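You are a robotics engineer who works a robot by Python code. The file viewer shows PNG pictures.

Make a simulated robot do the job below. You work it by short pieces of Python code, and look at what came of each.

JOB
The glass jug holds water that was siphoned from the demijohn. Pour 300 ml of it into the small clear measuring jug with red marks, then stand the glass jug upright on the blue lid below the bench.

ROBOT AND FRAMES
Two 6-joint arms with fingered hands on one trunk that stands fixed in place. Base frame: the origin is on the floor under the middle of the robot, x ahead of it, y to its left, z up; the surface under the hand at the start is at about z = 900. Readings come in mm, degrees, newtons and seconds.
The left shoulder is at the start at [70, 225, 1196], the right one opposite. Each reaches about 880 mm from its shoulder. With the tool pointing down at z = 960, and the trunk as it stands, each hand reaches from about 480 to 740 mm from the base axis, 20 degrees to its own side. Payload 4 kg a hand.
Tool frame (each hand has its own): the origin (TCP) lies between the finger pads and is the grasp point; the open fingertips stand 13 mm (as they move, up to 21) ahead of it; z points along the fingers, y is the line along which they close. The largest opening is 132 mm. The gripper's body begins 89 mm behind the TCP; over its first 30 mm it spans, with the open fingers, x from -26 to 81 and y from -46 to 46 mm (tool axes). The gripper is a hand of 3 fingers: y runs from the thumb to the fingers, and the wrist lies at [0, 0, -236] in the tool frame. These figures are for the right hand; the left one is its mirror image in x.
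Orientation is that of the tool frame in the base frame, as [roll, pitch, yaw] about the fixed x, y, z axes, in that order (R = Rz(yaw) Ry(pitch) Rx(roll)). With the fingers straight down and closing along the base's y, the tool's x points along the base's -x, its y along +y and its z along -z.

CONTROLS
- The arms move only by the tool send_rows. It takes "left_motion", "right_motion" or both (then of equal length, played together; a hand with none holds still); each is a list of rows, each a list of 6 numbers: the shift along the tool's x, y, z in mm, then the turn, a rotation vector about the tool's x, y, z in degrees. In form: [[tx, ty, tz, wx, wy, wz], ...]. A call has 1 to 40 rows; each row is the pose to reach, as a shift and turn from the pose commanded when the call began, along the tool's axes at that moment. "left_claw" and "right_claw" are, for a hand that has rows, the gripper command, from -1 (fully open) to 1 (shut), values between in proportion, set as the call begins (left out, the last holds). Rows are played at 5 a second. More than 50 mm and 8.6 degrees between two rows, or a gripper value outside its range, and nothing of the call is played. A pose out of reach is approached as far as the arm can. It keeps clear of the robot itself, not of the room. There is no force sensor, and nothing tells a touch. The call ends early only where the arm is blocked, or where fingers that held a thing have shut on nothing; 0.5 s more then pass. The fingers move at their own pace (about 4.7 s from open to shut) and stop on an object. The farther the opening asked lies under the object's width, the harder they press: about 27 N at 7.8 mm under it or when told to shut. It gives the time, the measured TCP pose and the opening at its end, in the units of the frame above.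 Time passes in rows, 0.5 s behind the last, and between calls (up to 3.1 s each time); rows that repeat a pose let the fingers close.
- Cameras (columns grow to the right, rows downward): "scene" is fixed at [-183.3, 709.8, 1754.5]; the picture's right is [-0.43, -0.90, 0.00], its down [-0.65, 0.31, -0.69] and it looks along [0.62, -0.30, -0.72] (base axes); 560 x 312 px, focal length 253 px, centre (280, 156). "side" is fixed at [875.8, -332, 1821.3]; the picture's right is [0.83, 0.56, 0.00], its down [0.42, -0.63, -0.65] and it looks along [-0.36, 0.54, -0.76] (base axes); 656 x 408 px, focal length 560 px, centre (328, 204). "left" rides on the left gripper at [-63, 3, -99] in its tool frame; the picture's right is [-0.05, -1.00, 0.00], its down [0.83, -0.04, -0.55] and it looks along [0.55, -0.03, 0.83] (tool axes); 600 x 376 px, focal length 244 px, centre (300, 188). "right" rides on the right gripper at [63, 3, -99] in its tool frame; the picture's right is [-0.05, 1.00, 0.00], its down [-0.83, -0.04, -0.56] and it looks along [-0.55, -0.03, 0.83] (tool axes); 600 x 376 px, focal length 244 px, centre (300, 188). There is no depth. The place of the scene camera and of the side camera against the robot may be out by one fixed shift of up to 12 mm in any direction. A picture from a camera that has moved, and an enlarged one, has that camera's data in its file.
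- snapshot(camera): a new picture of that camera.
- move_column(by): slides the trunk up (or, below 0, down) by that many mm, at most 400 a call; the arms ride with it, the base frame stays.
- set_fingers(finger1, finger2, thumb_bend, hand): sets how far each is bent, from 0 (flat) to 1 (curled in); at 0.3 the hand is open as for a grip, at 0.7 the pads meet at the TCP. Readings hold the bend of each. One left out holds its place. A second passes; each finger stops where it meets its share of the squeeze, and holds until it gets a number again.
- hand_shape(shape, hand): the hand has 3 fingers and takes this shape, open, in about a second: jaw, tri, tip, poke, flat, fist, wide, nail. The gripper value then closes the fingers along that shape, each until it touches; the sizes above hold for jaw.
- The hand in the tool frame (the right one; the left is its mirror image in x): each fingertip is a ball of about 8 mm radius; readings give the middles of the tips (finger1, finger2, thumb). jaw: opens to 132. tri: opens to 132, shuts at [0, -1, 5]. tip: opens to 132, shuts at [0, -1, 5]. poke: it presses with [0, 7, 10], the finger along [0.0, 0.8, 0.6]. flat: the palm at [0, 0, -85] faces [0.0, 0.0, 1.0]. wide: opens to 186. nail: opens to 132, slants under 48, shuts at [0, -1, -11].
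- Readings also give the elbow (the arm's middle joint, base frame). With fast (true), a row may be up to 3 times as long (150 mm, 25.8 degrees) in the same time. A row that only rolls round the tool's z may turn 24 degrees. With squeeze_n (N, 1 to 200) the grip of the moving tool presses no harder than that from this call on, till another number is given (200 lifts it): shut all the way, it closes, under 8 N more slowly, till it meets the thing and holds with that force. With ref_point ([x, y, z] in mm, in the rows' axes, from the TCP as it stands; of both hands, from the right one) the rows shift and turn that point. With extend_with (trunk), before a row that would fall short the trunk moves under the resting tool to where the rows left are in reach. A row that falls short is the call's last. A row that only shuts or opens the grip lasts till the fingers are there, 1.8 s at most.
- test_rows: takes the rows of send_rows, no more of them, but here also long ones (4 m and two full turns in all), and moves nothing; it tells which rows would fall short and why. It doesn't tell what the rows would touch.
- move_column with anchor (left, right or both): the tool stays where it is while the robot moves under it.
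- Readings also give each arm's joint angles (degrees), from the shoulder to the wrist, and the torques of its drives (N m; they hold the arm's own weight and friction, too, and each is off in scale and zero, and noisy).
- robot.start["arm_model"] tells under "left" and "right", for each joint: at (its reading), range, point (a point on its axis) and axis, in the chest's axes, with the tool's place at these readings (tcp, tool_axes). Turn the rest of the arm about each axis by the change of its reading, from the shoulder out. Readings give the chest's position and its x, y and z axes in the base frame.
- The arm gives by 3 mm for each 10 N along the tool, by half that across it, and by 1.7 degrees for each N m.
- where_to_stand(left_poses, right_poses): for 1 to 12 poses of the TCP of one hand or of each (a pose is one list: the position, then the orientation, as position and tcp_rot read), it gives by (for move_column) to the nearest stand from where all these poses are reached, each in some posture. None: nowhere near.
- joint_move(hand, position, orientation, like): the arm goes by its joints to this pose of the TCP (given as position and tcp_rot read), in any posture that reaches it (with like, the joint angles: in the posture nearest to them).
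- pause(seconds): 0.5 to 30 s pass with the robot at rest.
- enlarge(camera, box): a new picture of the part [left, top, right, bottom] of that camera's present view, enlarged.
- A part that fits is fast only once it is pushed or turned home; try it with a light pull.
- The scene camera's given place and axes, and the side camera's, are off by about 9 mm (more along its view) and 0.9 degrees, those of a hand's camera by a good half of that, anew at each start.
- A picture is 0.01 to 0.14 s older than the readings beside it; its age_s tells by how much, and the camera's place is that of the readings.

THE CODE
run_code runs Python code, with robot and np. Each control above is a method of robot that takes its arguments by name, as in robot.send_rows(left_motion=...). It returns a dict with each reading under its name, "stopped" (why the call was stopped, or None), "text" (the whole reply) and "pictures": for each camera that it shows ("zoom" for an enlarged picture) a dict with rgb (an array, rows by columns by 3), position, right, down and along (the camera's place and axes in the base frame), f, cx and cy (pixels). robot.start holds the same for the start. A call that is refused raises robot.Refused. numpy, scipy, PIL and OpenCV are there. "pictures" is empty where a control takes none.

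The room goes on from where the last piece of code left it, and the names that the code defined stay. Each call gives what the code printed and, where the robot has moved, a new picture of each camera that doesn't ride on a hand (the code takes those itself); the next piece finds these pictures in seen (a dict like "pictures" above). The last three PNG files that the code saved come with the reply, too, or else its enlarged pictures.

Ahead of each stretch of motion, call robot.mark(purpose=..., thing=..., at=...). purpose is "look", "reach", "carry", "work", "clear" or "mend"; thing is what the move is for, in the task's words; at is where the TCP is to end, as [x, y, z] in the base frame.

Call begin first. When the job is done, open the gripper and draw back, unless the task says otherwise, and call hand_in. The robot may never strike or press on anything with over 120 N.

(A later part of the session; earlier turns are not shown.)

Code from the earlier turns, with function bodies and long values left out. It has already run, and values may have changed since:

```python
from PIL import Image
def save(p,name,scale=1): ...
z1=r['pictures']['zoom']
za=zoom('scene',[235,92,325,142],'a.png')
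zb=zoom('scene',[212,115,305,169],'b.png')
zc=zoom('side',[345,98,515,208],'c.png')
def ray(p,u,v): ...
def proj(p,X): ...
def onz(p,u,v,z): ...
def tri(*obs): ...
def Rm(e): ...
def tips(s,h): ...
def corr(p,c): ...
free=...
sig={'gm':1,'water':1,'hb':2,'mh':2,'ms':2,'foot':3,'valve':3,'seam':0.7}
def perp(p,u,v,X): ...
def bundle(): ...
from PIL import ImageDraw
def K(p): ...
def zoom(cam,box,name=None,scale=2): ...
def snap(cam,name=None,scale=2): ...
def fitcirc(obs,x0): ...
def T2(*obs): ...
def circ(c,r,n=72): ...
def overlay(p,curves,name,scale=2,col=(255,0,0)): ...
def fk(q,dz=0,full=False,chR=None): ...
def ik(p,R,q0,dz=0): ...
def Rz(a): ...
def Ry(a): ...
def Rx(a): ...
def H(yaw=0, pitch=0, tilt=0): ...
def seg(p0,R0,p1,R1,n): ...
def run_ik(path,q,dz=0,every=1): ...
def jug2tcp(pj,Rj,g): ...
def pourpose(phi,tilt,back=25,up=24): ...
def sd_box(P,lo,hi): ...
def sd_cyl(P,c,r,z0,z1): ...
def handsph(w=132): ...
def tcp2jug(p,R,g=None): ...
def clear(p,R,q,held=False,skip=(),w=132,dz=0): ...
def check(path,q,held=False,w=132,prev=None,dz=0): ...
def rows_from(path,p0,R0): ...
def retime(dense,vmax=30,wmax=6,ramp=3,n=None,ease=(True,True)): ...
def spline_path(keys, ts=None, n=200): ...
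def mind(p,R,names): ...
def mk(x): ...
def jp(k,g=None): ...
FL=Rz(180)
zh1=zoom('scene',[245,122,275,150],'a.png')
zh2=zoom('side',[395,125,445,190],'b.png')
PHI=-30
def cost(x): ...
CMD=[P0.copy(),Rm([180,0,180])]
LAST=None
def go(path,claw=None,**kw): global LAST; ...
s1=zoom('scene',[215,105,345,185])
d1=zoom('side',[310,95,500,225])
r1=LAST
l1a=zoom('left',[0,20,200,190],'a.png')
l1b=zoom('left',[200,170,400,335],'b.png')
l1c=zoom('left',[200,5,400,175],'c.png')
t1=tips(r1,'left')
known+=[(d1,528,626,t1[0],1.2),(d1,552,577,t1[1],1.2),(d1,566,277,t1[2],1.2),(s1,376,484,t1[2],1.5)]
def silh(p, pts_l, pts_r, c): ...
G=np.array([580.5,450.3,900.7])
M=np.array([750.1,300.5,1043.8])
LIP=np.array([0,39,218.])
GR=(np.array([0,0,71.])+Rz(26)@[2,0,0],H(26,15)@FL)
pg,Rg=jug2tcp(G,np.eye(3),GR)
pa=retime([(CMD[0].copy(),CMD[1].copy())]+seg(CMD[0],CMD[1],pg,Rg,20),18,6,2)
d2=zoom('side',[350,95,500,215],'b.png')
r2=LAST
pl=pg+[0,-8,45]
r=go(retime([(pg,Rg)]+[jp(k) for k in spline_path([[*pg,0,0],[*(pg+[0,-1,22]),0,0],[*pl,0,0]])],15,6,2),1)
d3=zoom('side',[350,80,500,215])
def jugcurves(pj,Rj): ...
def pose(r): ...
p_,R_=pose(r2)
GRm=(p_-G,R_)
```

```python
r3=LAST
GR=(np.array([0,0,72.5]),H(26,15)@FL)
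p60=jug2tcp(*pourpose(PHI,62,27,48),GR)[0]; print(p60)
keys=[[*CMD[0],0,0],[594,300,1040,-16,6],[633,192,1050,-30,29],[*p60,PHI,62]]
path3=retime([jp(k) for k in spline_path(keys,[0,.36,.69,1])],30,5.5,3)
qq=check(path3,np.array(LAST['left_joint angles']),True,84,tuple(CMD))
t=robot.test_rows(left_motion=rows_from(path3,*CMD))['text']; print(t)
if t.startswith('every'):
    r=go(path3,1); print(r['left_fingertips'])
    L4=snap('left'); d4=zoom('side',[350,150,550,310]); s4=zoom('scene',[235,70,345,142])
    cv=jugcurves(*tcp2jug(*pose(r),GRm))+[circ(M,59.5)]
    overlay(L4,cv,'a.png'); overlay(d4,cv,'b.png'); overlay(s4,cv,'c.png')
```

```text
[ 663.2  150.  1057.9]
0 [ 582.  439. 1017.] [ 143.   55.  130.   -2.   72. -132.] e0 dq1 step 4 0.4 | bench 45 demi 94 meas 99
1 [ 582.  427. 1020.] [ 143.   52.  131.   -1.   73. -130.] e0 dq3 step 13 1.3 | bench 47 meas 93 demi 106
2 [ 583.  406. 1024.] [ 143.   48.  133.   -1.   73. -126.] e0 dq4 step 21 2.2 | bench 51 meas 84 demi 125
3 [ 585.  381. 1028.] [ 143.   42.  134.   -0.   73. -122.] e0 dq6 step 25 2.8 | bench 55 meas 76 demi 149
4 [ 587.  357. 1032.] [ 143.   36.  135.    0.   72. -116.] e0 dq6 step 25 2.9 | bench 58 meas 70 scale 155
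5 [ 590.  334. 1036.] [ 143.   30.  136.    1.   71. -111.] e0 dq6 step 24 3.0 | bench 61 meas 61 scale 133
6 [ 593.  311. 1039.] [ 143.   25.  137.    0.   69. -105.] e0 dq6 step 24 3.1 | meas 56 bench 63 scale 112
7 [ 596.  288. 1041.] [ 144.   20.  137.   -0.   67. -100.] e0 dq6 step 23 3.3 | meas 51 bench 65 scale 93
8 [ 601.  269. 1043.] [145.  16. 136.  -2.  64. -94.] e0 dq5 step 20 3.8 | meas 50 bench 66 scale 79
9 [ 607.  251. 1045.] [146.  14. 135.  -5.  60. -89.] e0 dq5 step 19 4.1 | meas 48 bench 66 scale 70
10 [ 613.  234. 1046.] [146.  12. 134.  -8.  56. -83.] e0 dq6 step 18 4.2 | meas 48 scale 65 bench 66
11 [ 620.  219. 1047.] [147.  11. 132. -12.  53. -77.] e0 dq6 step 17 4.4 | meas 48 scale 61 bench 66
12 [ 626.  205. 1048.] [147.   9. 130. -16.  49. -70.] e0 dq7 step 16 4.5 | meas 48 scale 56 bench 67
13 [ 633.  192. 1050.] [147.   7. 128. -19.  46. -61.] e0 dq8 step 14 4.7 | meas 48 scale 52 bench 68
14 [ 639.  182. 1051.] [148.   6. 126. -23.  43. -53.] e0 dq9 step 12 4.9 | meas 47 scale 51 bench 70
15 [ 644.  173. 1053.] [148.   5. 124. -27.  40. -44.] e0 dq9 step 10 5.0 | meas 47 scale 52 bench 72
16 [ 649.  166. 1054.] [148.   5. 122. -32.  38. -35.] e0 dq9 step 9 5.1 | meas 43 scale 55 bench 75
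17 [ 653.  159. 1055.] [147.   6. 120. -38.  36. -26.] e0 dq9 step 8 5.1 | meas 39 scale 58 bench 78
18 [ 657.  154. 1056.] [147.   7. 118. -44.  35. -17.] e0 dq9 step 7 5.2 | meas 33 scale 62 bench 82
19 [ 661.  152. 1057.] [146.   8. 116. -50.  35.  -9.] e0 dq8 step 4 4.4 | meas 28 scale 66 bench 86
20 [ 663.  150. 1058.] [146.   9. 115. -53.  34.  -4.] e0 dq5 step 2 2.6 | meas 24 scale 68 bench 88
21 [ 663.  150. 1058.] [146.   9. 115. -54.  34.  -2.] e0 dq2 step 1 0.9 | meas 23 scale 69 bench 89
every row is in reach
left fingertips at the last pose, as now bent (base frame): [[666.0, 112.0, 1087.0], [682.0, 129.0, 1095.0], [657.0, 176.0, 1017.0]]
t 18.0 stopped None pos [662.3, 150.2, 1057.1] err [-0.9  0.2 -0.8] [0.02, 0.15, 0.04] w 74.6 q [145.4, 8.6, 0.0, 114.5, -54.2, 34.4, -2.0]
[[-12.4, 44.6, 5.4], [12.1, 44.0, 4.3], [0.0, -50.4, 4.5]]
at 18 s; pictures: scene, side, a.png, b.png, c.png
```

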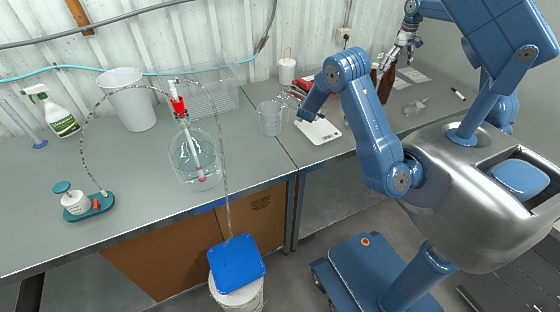

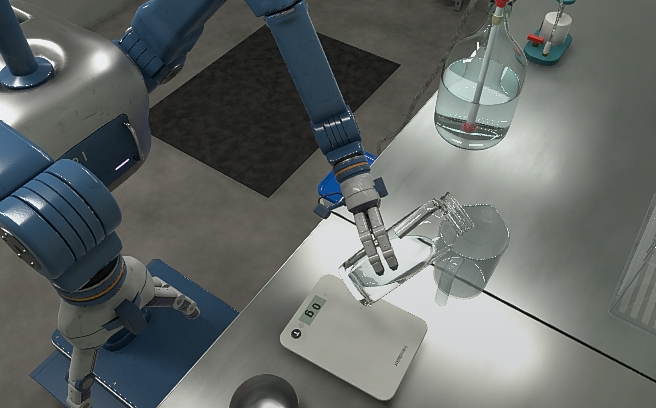

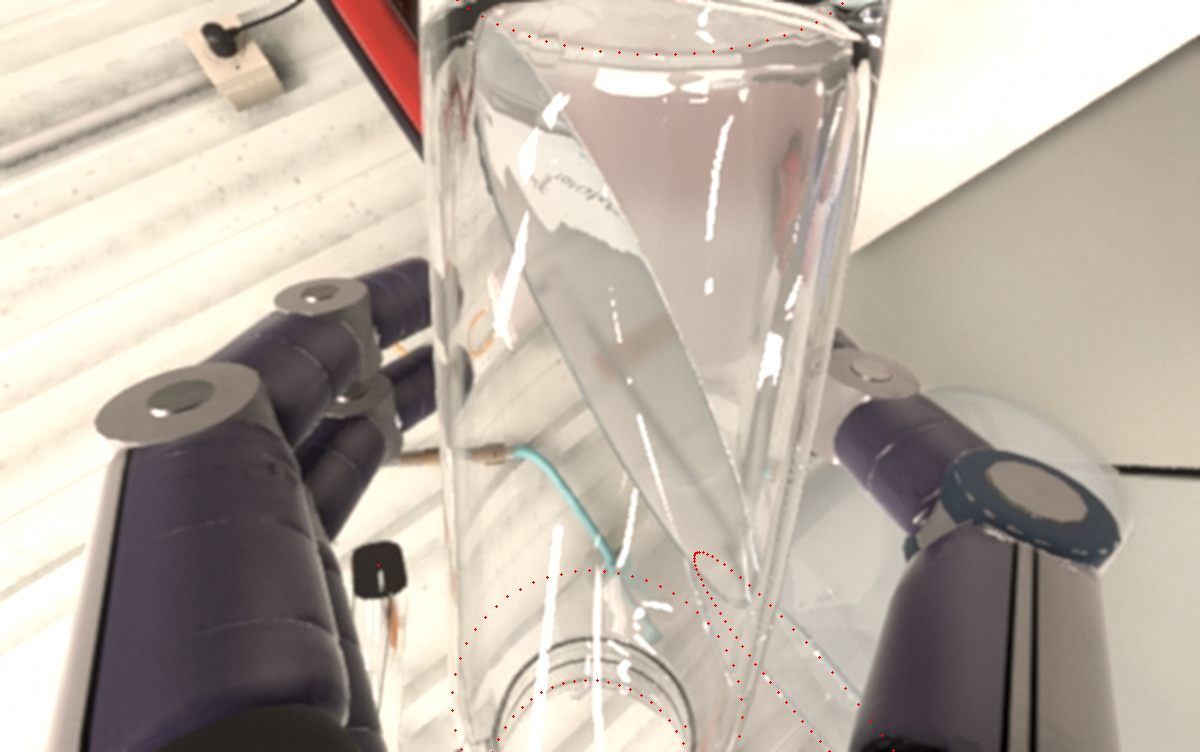

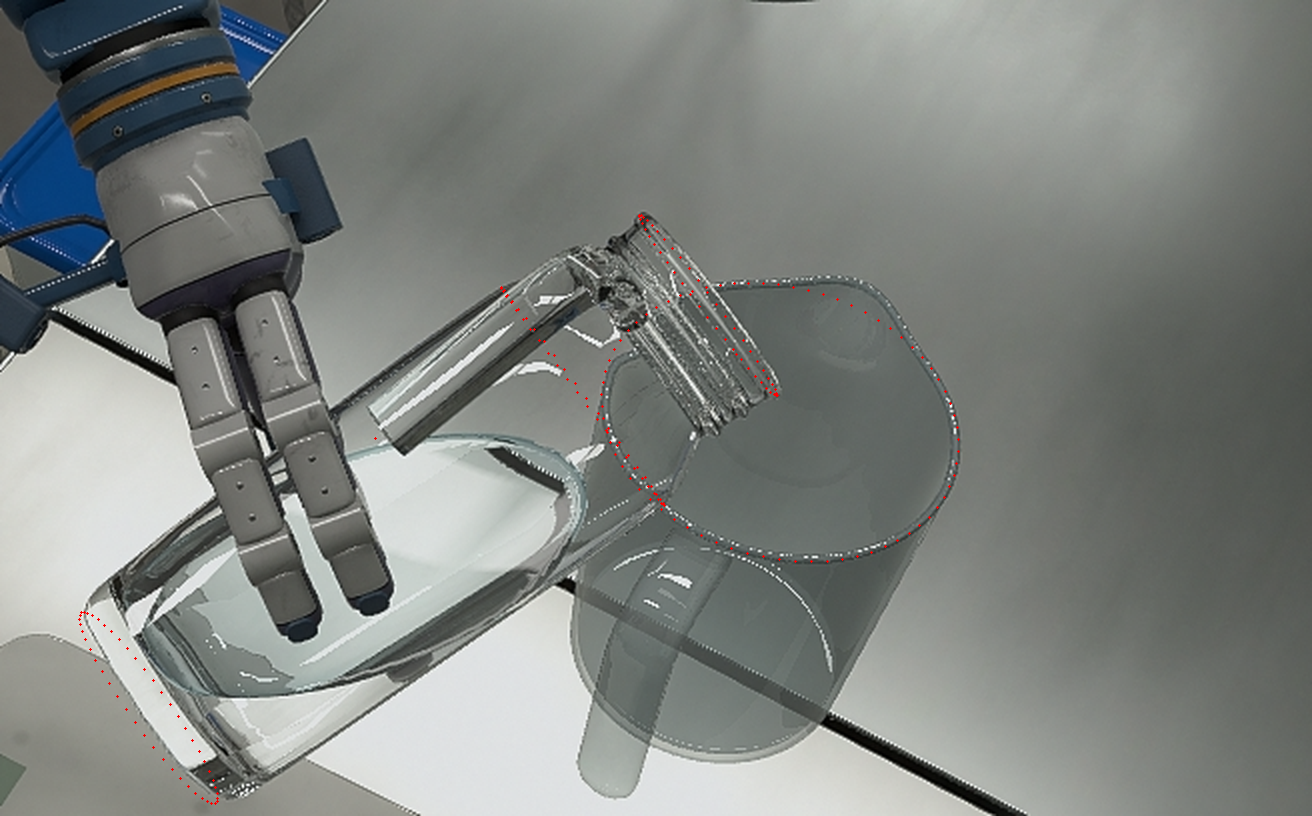

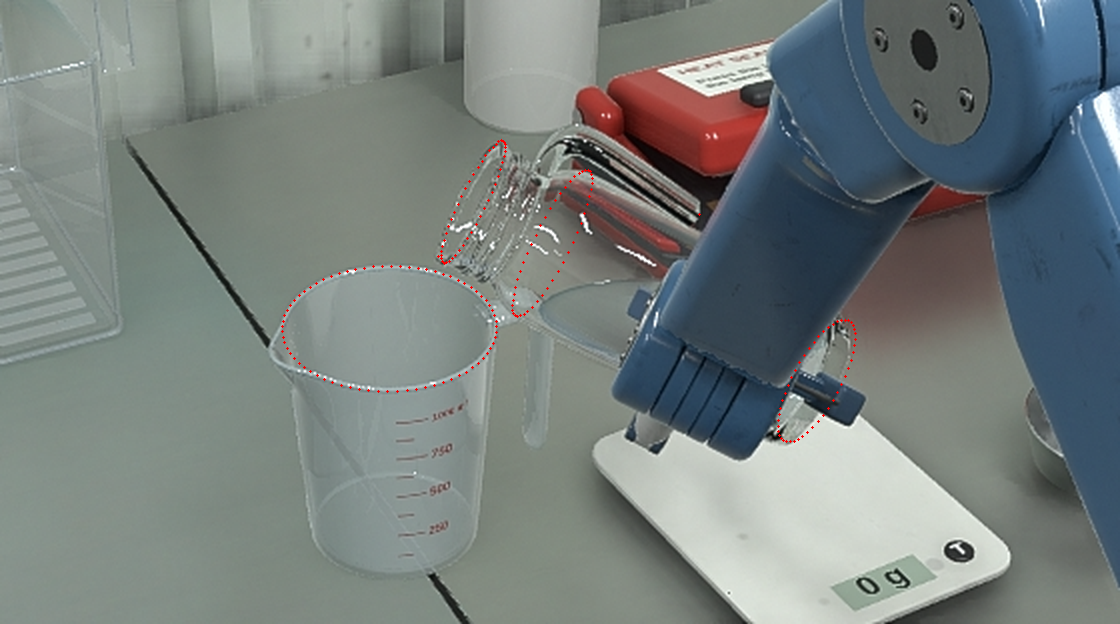

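```python
r4=LAST
hh,yy=np.meshgrid(np.arange(10.25,218,0.5),np.arange(-39.75,40,0.5),indexing='ij')
rr=np.interp(hh,[10,170,180,190,210,218],[39.5,39.5,36,30.5,30.5,32])
wv=2*np.sqrt(np.maximum(rr**2-yy**2,0))*0.25/1000
def vret(t,head=0):
    t=np.radians(t); z=hh*np.cos(t)-yy*np.sin(t); zl=max(218*np.cos(t)-34*np.sin(t),210*np.cos(t)-30.5*np.sin(t),190*np.cos(t)-30.5*np.sin(t))
    return wv[z<zl+head].sum()
print('V0',wv[hh<77.8].sum()); print([(t,round(vret(t))) for t in range(66,100,2)])
BS=[252,112,292,140]; BD=[425,225,510,303]; BR=[520,125,600,225]
es=zoom('scene',BS,'a.png'); ed=zoom('side',BD,'b.png'); er=zoom('right',BR,'c.png')
def mz(v): return np.interp(v,[0,125,250,375,500],[903,919.7,935.7,951.3,966.2])
def mr(z): return 48.3+(z-903)*0.062
def lev(v): return circ([M[0],M[1],mz(v)],mr(mz(v)),60)
for p_,n in ((es,'a.png'),(ed,'b.png'),(er,'c.png')): overlay(p_,[lev(0),lev(300)],n)
```

```text
V0 333.36555545314917
[(66, 628), (68, 593), (70, 552), (72, 504), (74, 451), (76, 396), (78, 341), (80, 286), (82, 233), (84, 182), (86, 134), (88, 90), (90, 52), (92, 28), (94, 13), (96, 8), (98, 6)]
at 18 s; pictures: a.png, b.png, c.png
```

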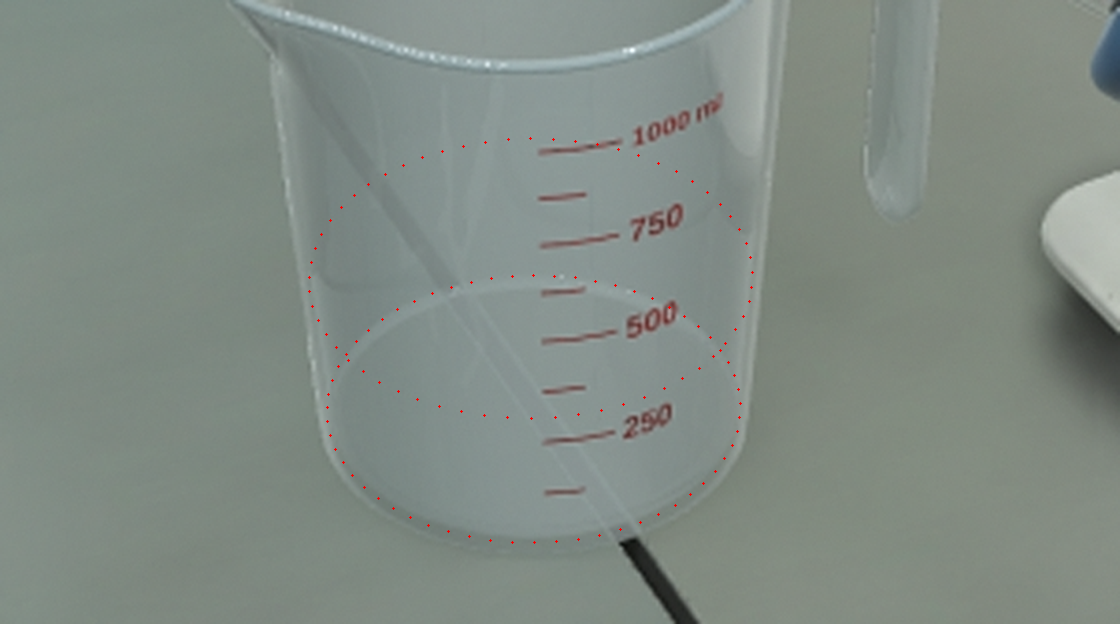

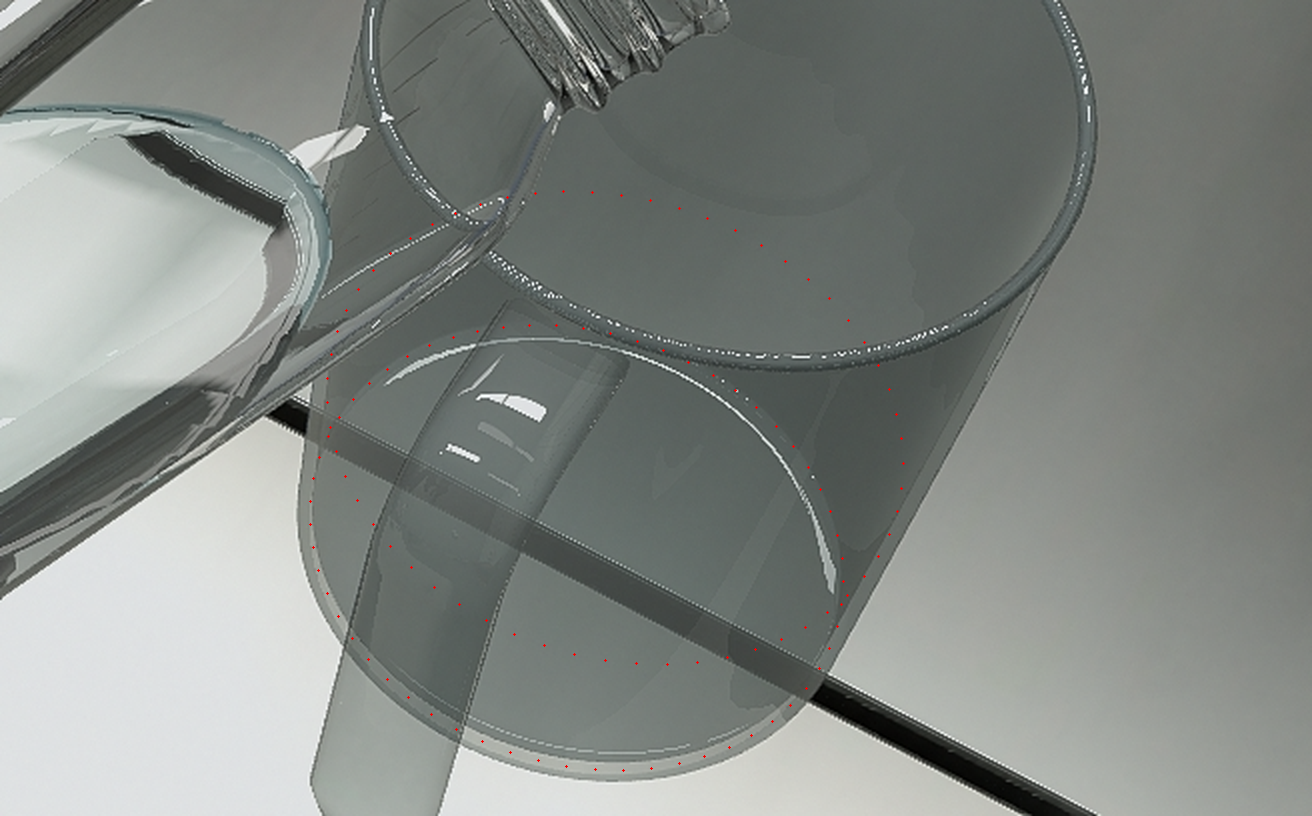

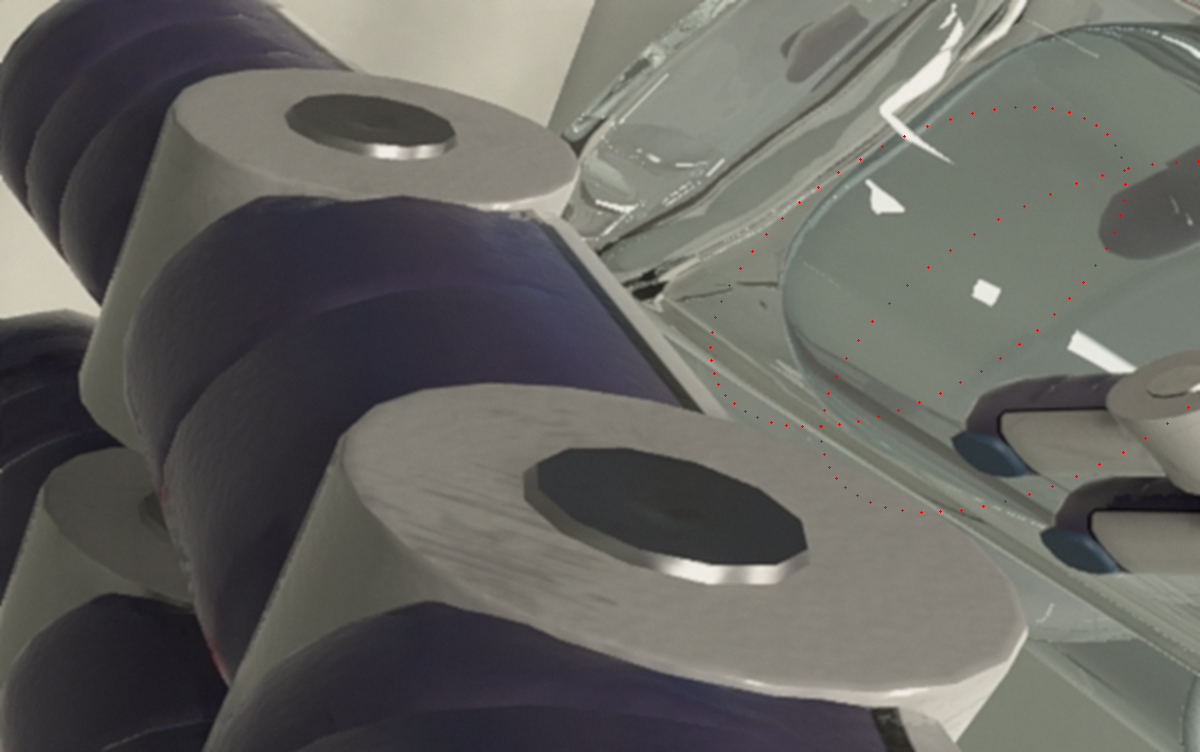

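```python
def ptilt(t):
    b=np.interp(t,[62,76,85,90],[27,24,21,19]); u=np.interp(t,[62,68,72,76,80,85,90],[48,39,33,28,24,21,19])
    return jug2tcp(*pourpose(PHI,t,b,u),GR)
ts=np.r_[62.6,63.8,65.5,67.3,69.1,70.8,72.3,73.5,74.4,np.arange(75,83.01,0.4)]
pp=[ptilt(t) for t in ts]
robot.mark(purpose='work',thing='pour 300 ml from the glass jug into the measuring jug',at=[float(v) for v in ptilt(91)[0]])
r=go(pp,1); print(r['left_fingertips'])
def look(tag=None):
    a=zoom('scene',BS,'a.png'); b=zoom('side',BD,'b.png'); c=zoom('side',[350,150,550,310])
    overlay(c,jugcurves(*tcp2jug(*pose(LAST),GRm)),'c.png')
    return a,b,c
w1=look()
```

```text
t 24.1 stopped None pos [663.6, 152.6, 1087.7] err [-1.1  0.   0.7] [-0.04, -0.05, -0.25] w 74.6 q [145.9, 16.7, 0.0, 108.3, -81.9, 36.7, 35.4]
[[-12.4, 44.4, 4.4], [12.1, 44.0, 4.3], [0.0, -50.4, 4.5]]
at 26 s; pictures: scene, side, a.png, b.png, c.png
```

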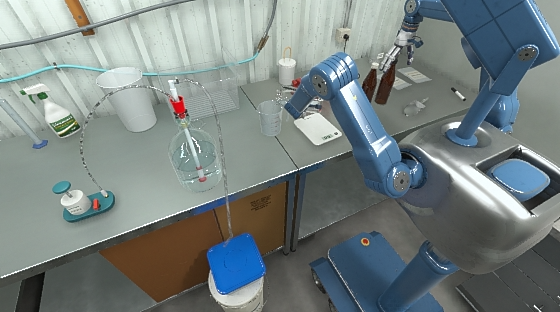

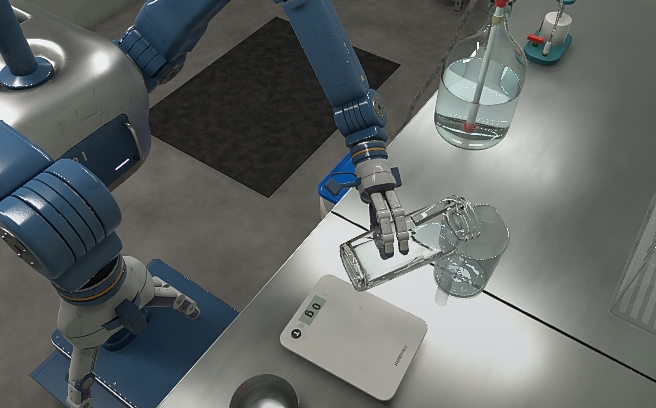

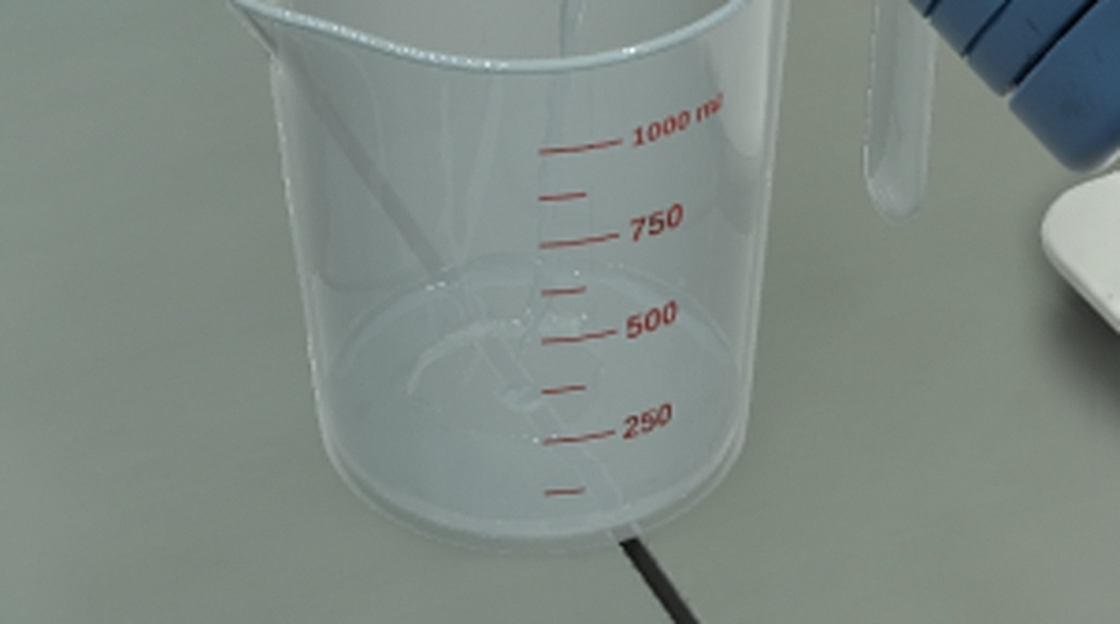

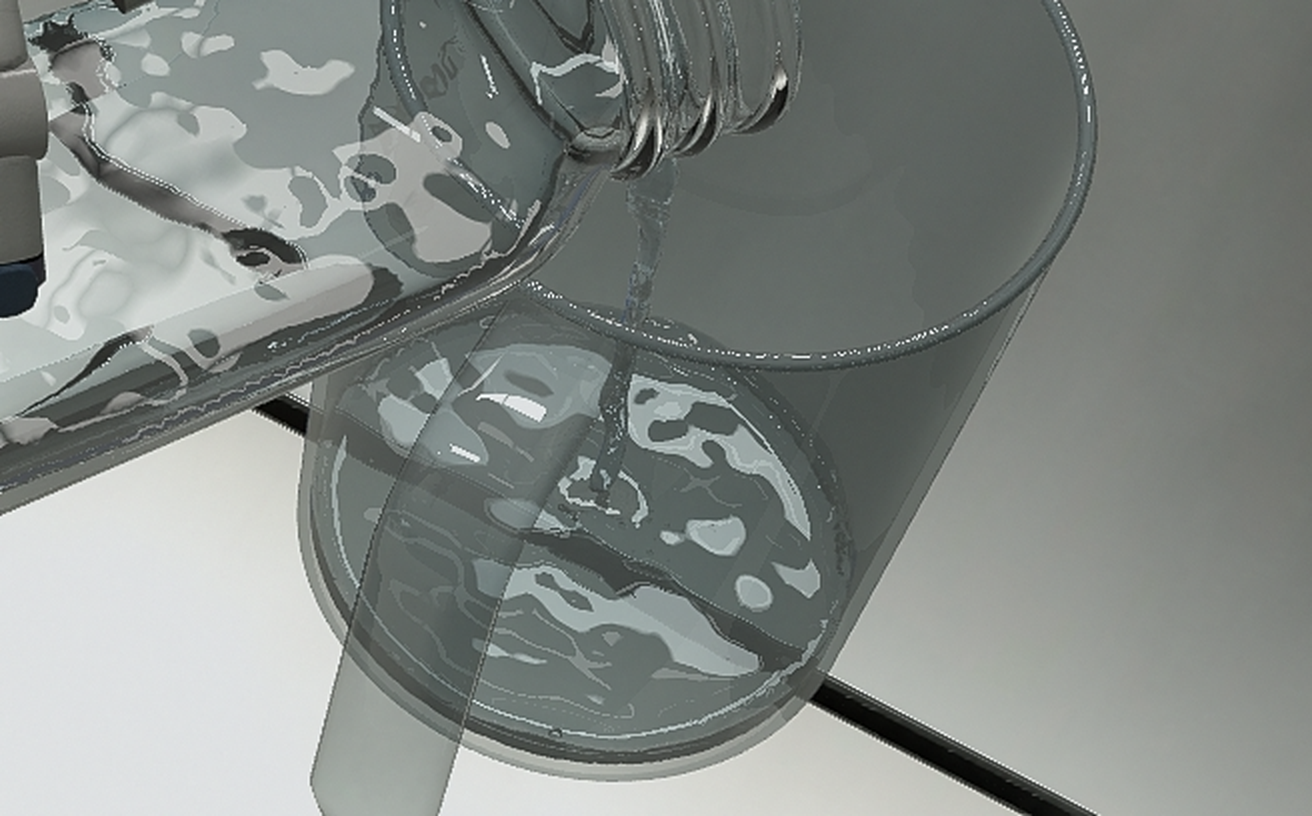

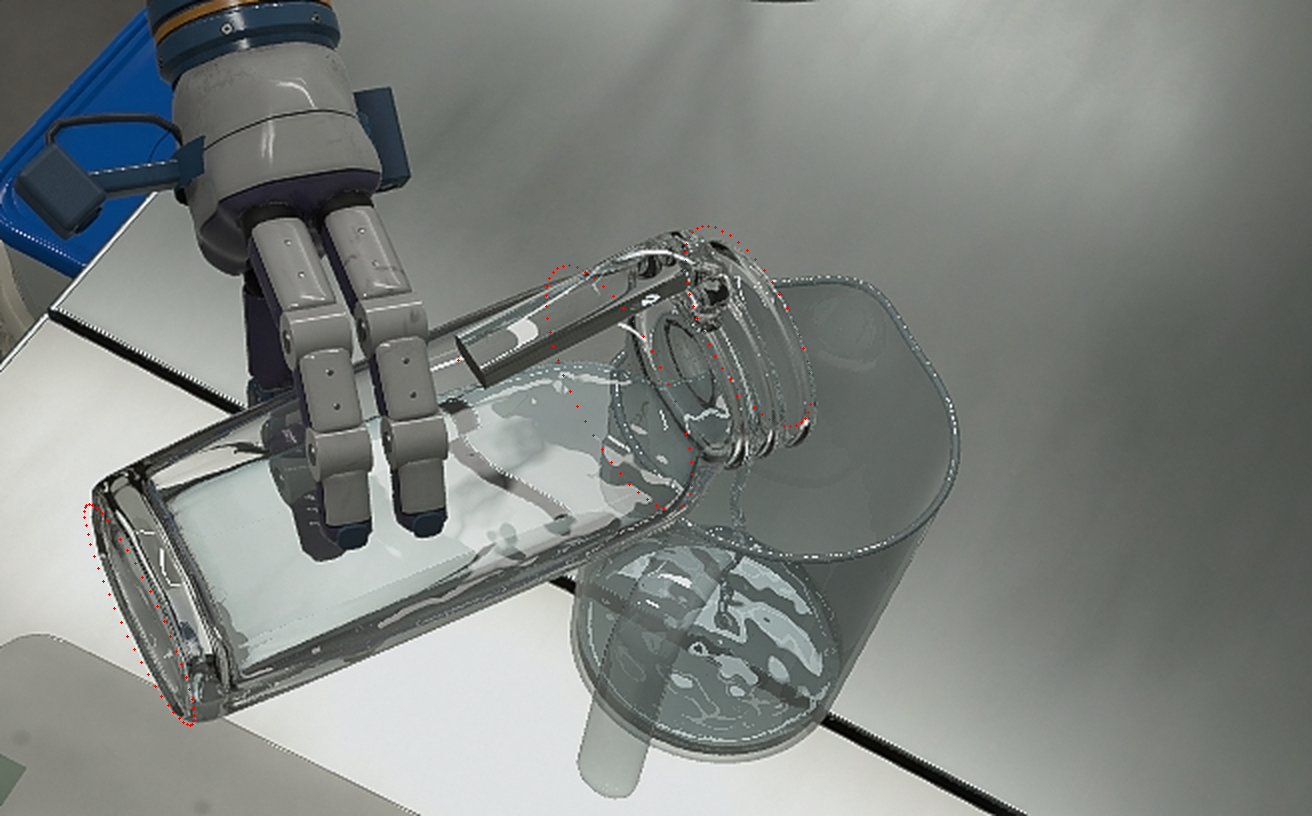

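```python
from scipy.ndimage import map_coordinates, gaussian_filter
def arc(v,a0,a1,n=60,dr=0):
    t=np.radians(np.linspace(a0,a1,n)); z=mz(v); return np.stack([M[0]+(mr(z)+dr)*np.cos(t),M[1]+(mr(z)+dr)*np.sin(t),z+0*t],1)
def unwrap(p,a0,a1,vs,n=300):
    im=np.asarray(p['rgb']).astype(float); kp=K(p)
    uv=np.array([proj(kp,arc(v,a0,a1,n)) for v in vs])
    return np.stack([map_coordinates(im[...,c],[uv[...,1]-.5,uv[...,0]-.5],order=1) for c in range(3)],-1)
def levelpic(a,b,name='c.png'):
    vs=np.arange(400,0,-0.5); ims=[]
    for p,a0,a1 in [(a,110,200),(a,20,-60),(b,130,20),(b,-110,-20)]:
        u=unwrap(p,a0,a1,vs); lo,hi=np.percentile(u,[3,97]); ims+=[np.clip((u-lo)/(hi-lo),0,1)*255,np.zeros((len(vs),30,3))]
    im=Image.fromarray(np.hstack(ims).astype(np.uint8)); d=ImageDraw.Draw(im)
    for v in range(25,400,25):
        y=(400-v)*2
        for k in range(4): d.line([300+330*k,y,308+330*k,y],fill=(255,255,0)); d.text((310+330*k,y-5),str(v),fill=(255,255,0))
    im.save(name)
w2=look(); levelpic(w2[0],w2[1],'a.png')
```

```text
at 30 s; pictures: b.png, c.png, a.png
```

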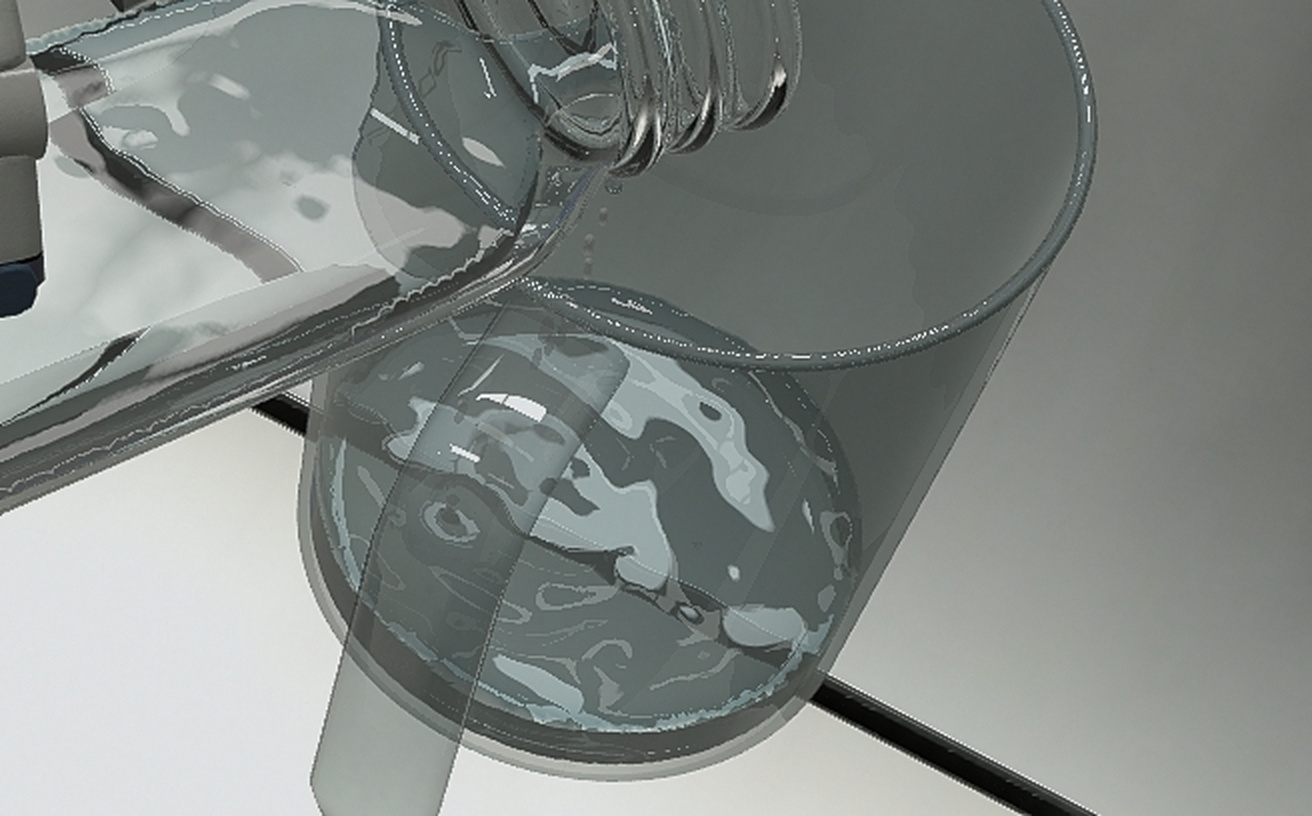

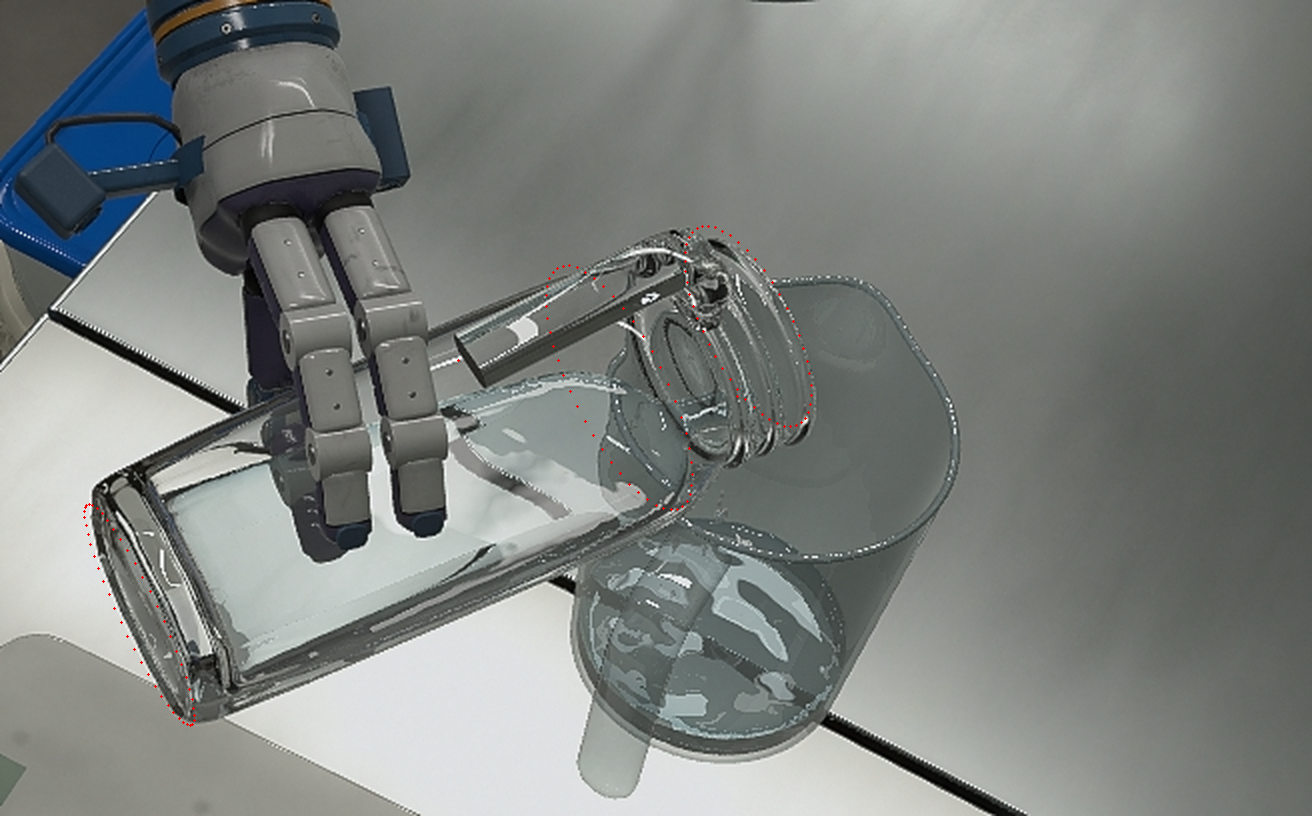

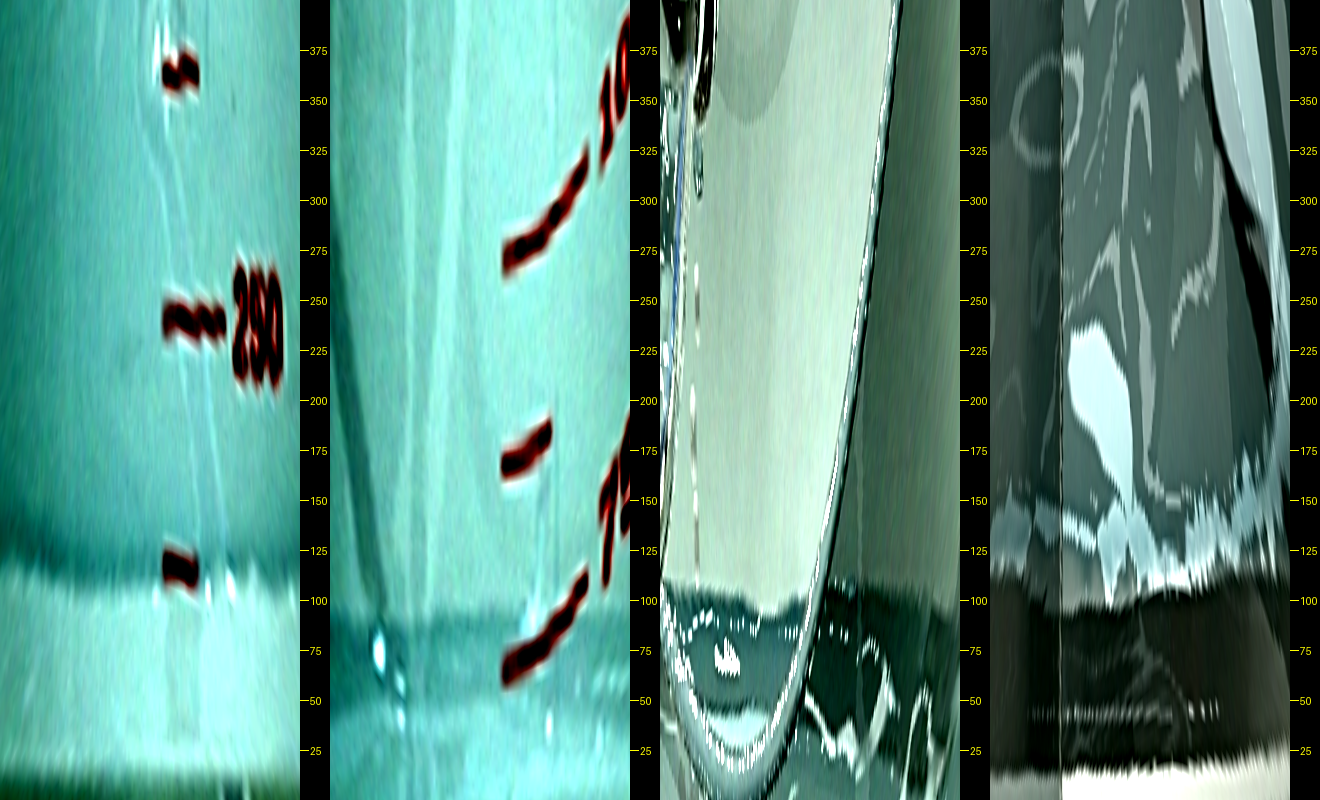

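```python
r=go([ptilt(t) for t in np.linspace(83,88,21)[1:]],1); print(r['left_fingertips'])
robot.pause(seconds=3)
w3=look(); levelpic(w3[0],w3[1],'a.png')
```

```text
t 37.8 stopped None pos [665.9, 154.6, 1097.1] err [-0.9 -1.6 -0.4] [0.41, 0.03, -0.23] w 74.2 q [146.1, 18.2, 0.0, 106.2, -88.0, 37.8, 44.8]
[[-12.4, 44.4, 4.4], [12.1, 44.0, 4.3], [0.0, -50.4, 4.5]]
at 43 s; pictures: scene, side, b.png, c.png, a.png
```

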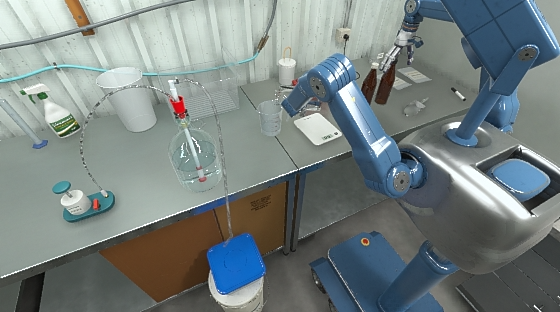

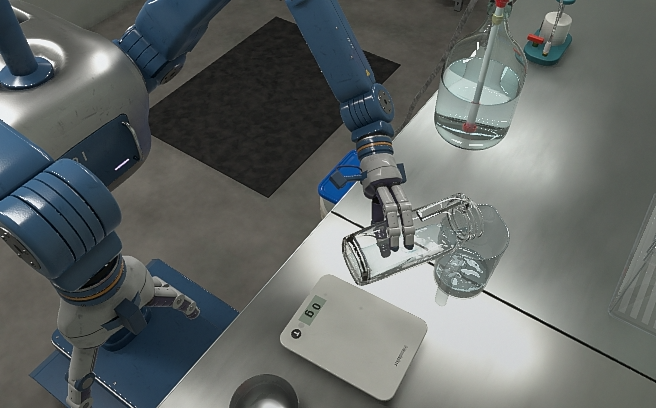

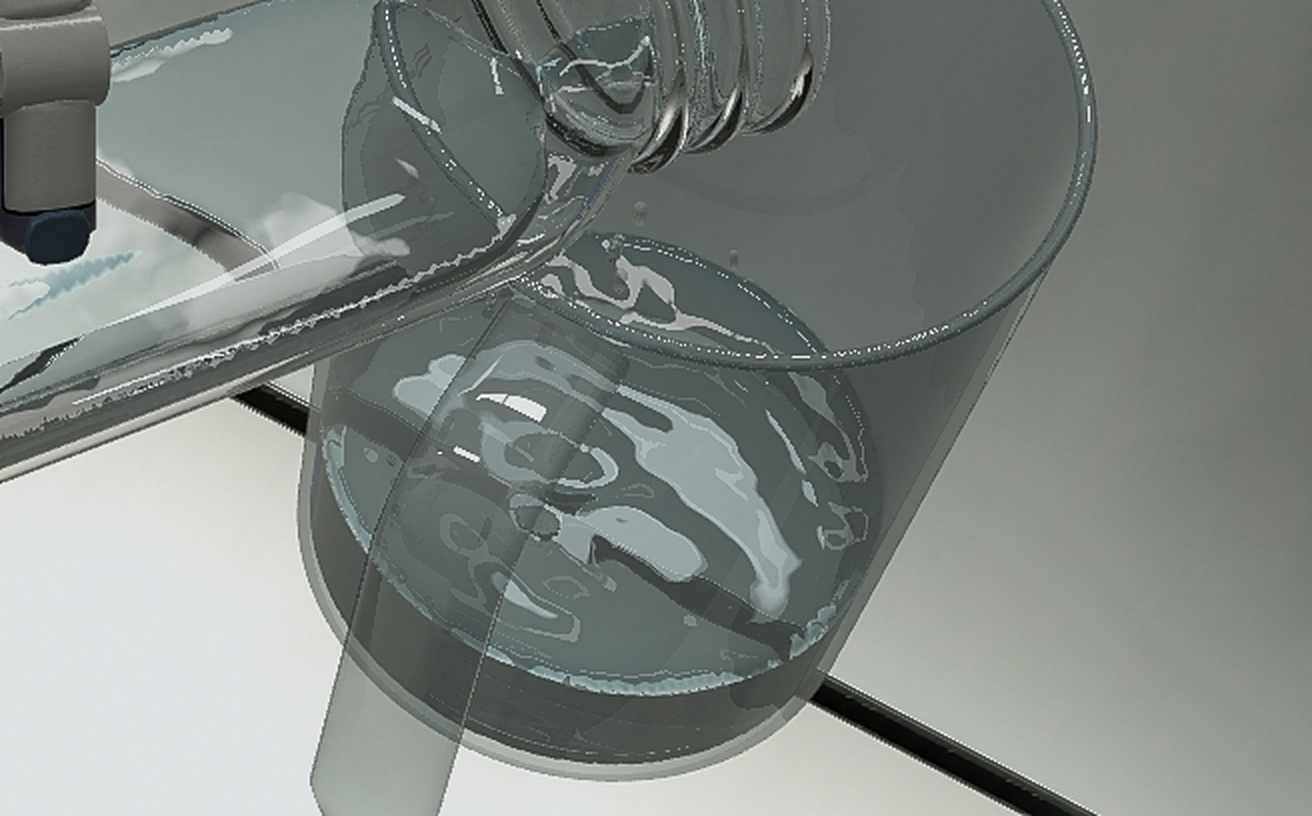

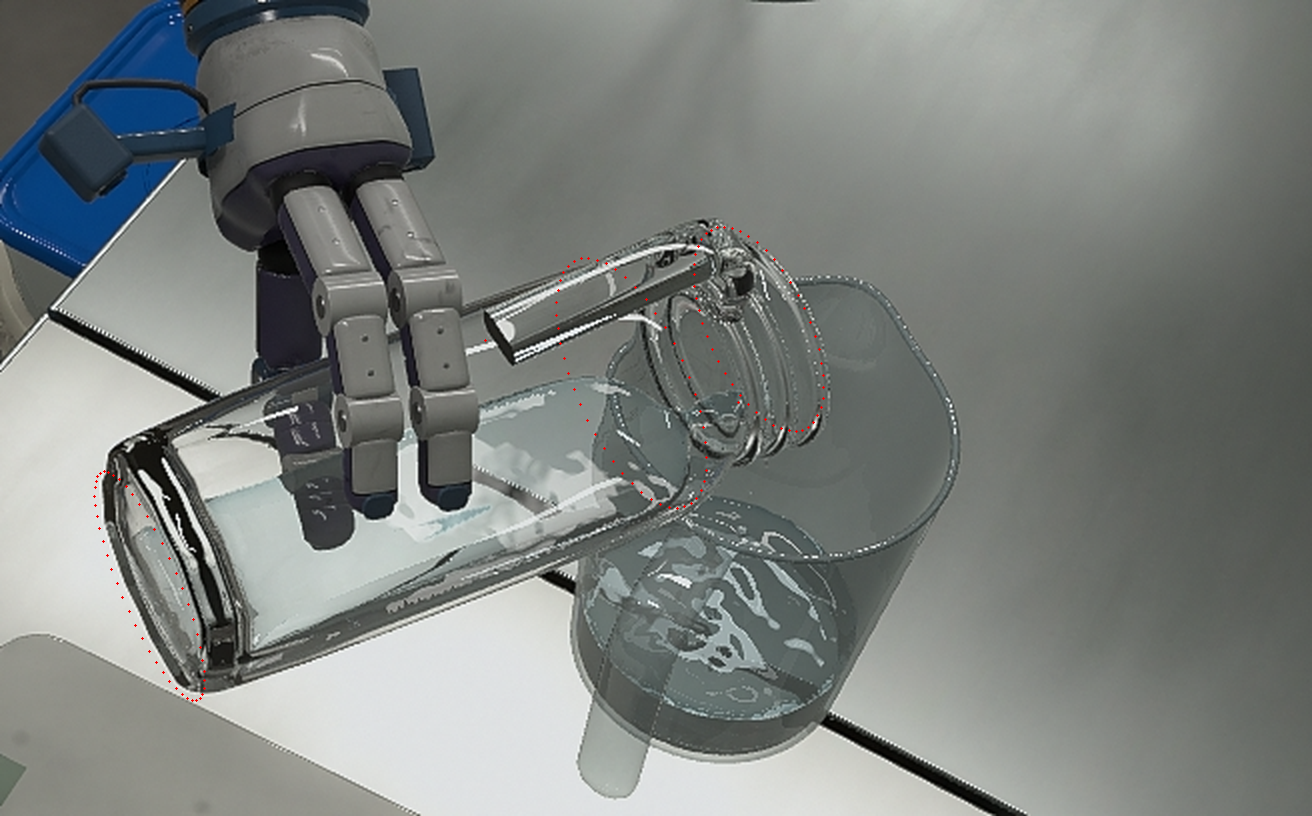

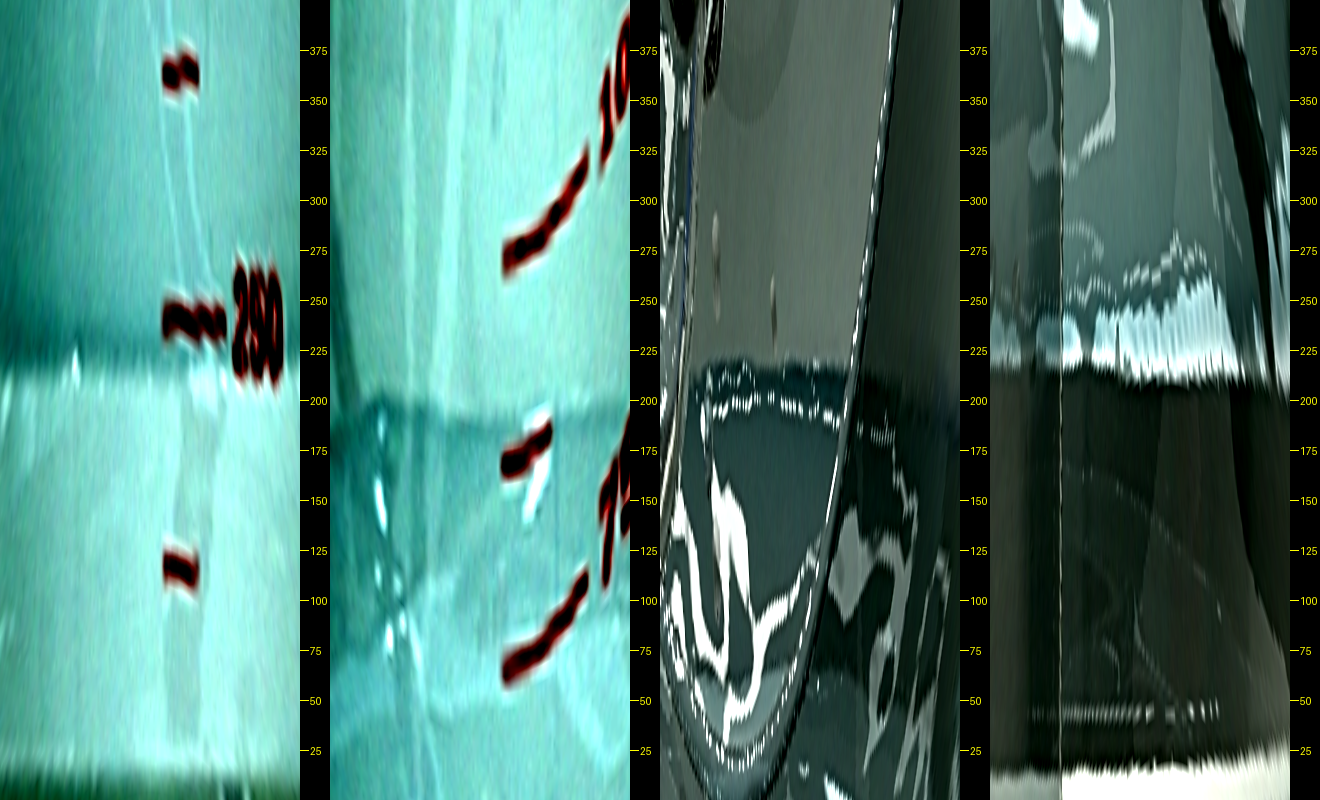

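```python
r=go([ptilt(t) for t in np.linspace(88,91.7,15)[1:]],1); print(r['left_fingertips'])
robot.pause(seconds=3)
w4=look(); levelpic(w4[0],w4[1],'a.png')
```

```text
t 49.0 stopped None pos [668.2, 158.9, 1106.6] err [-0.3 -0.2  0.5] [0.09, 0.29, -0.25] w 74.2 q [145.9, 19.7, 0.0, 104.3, -92.6, 39.6, 51.8]
[[-12.4, 44.4, 4.4], [12.1, 44.0, 4.3], [0.0, -50.4, 4.5]]
at 54 s; pictures: scene, side, b.png, c.png, a.png
```

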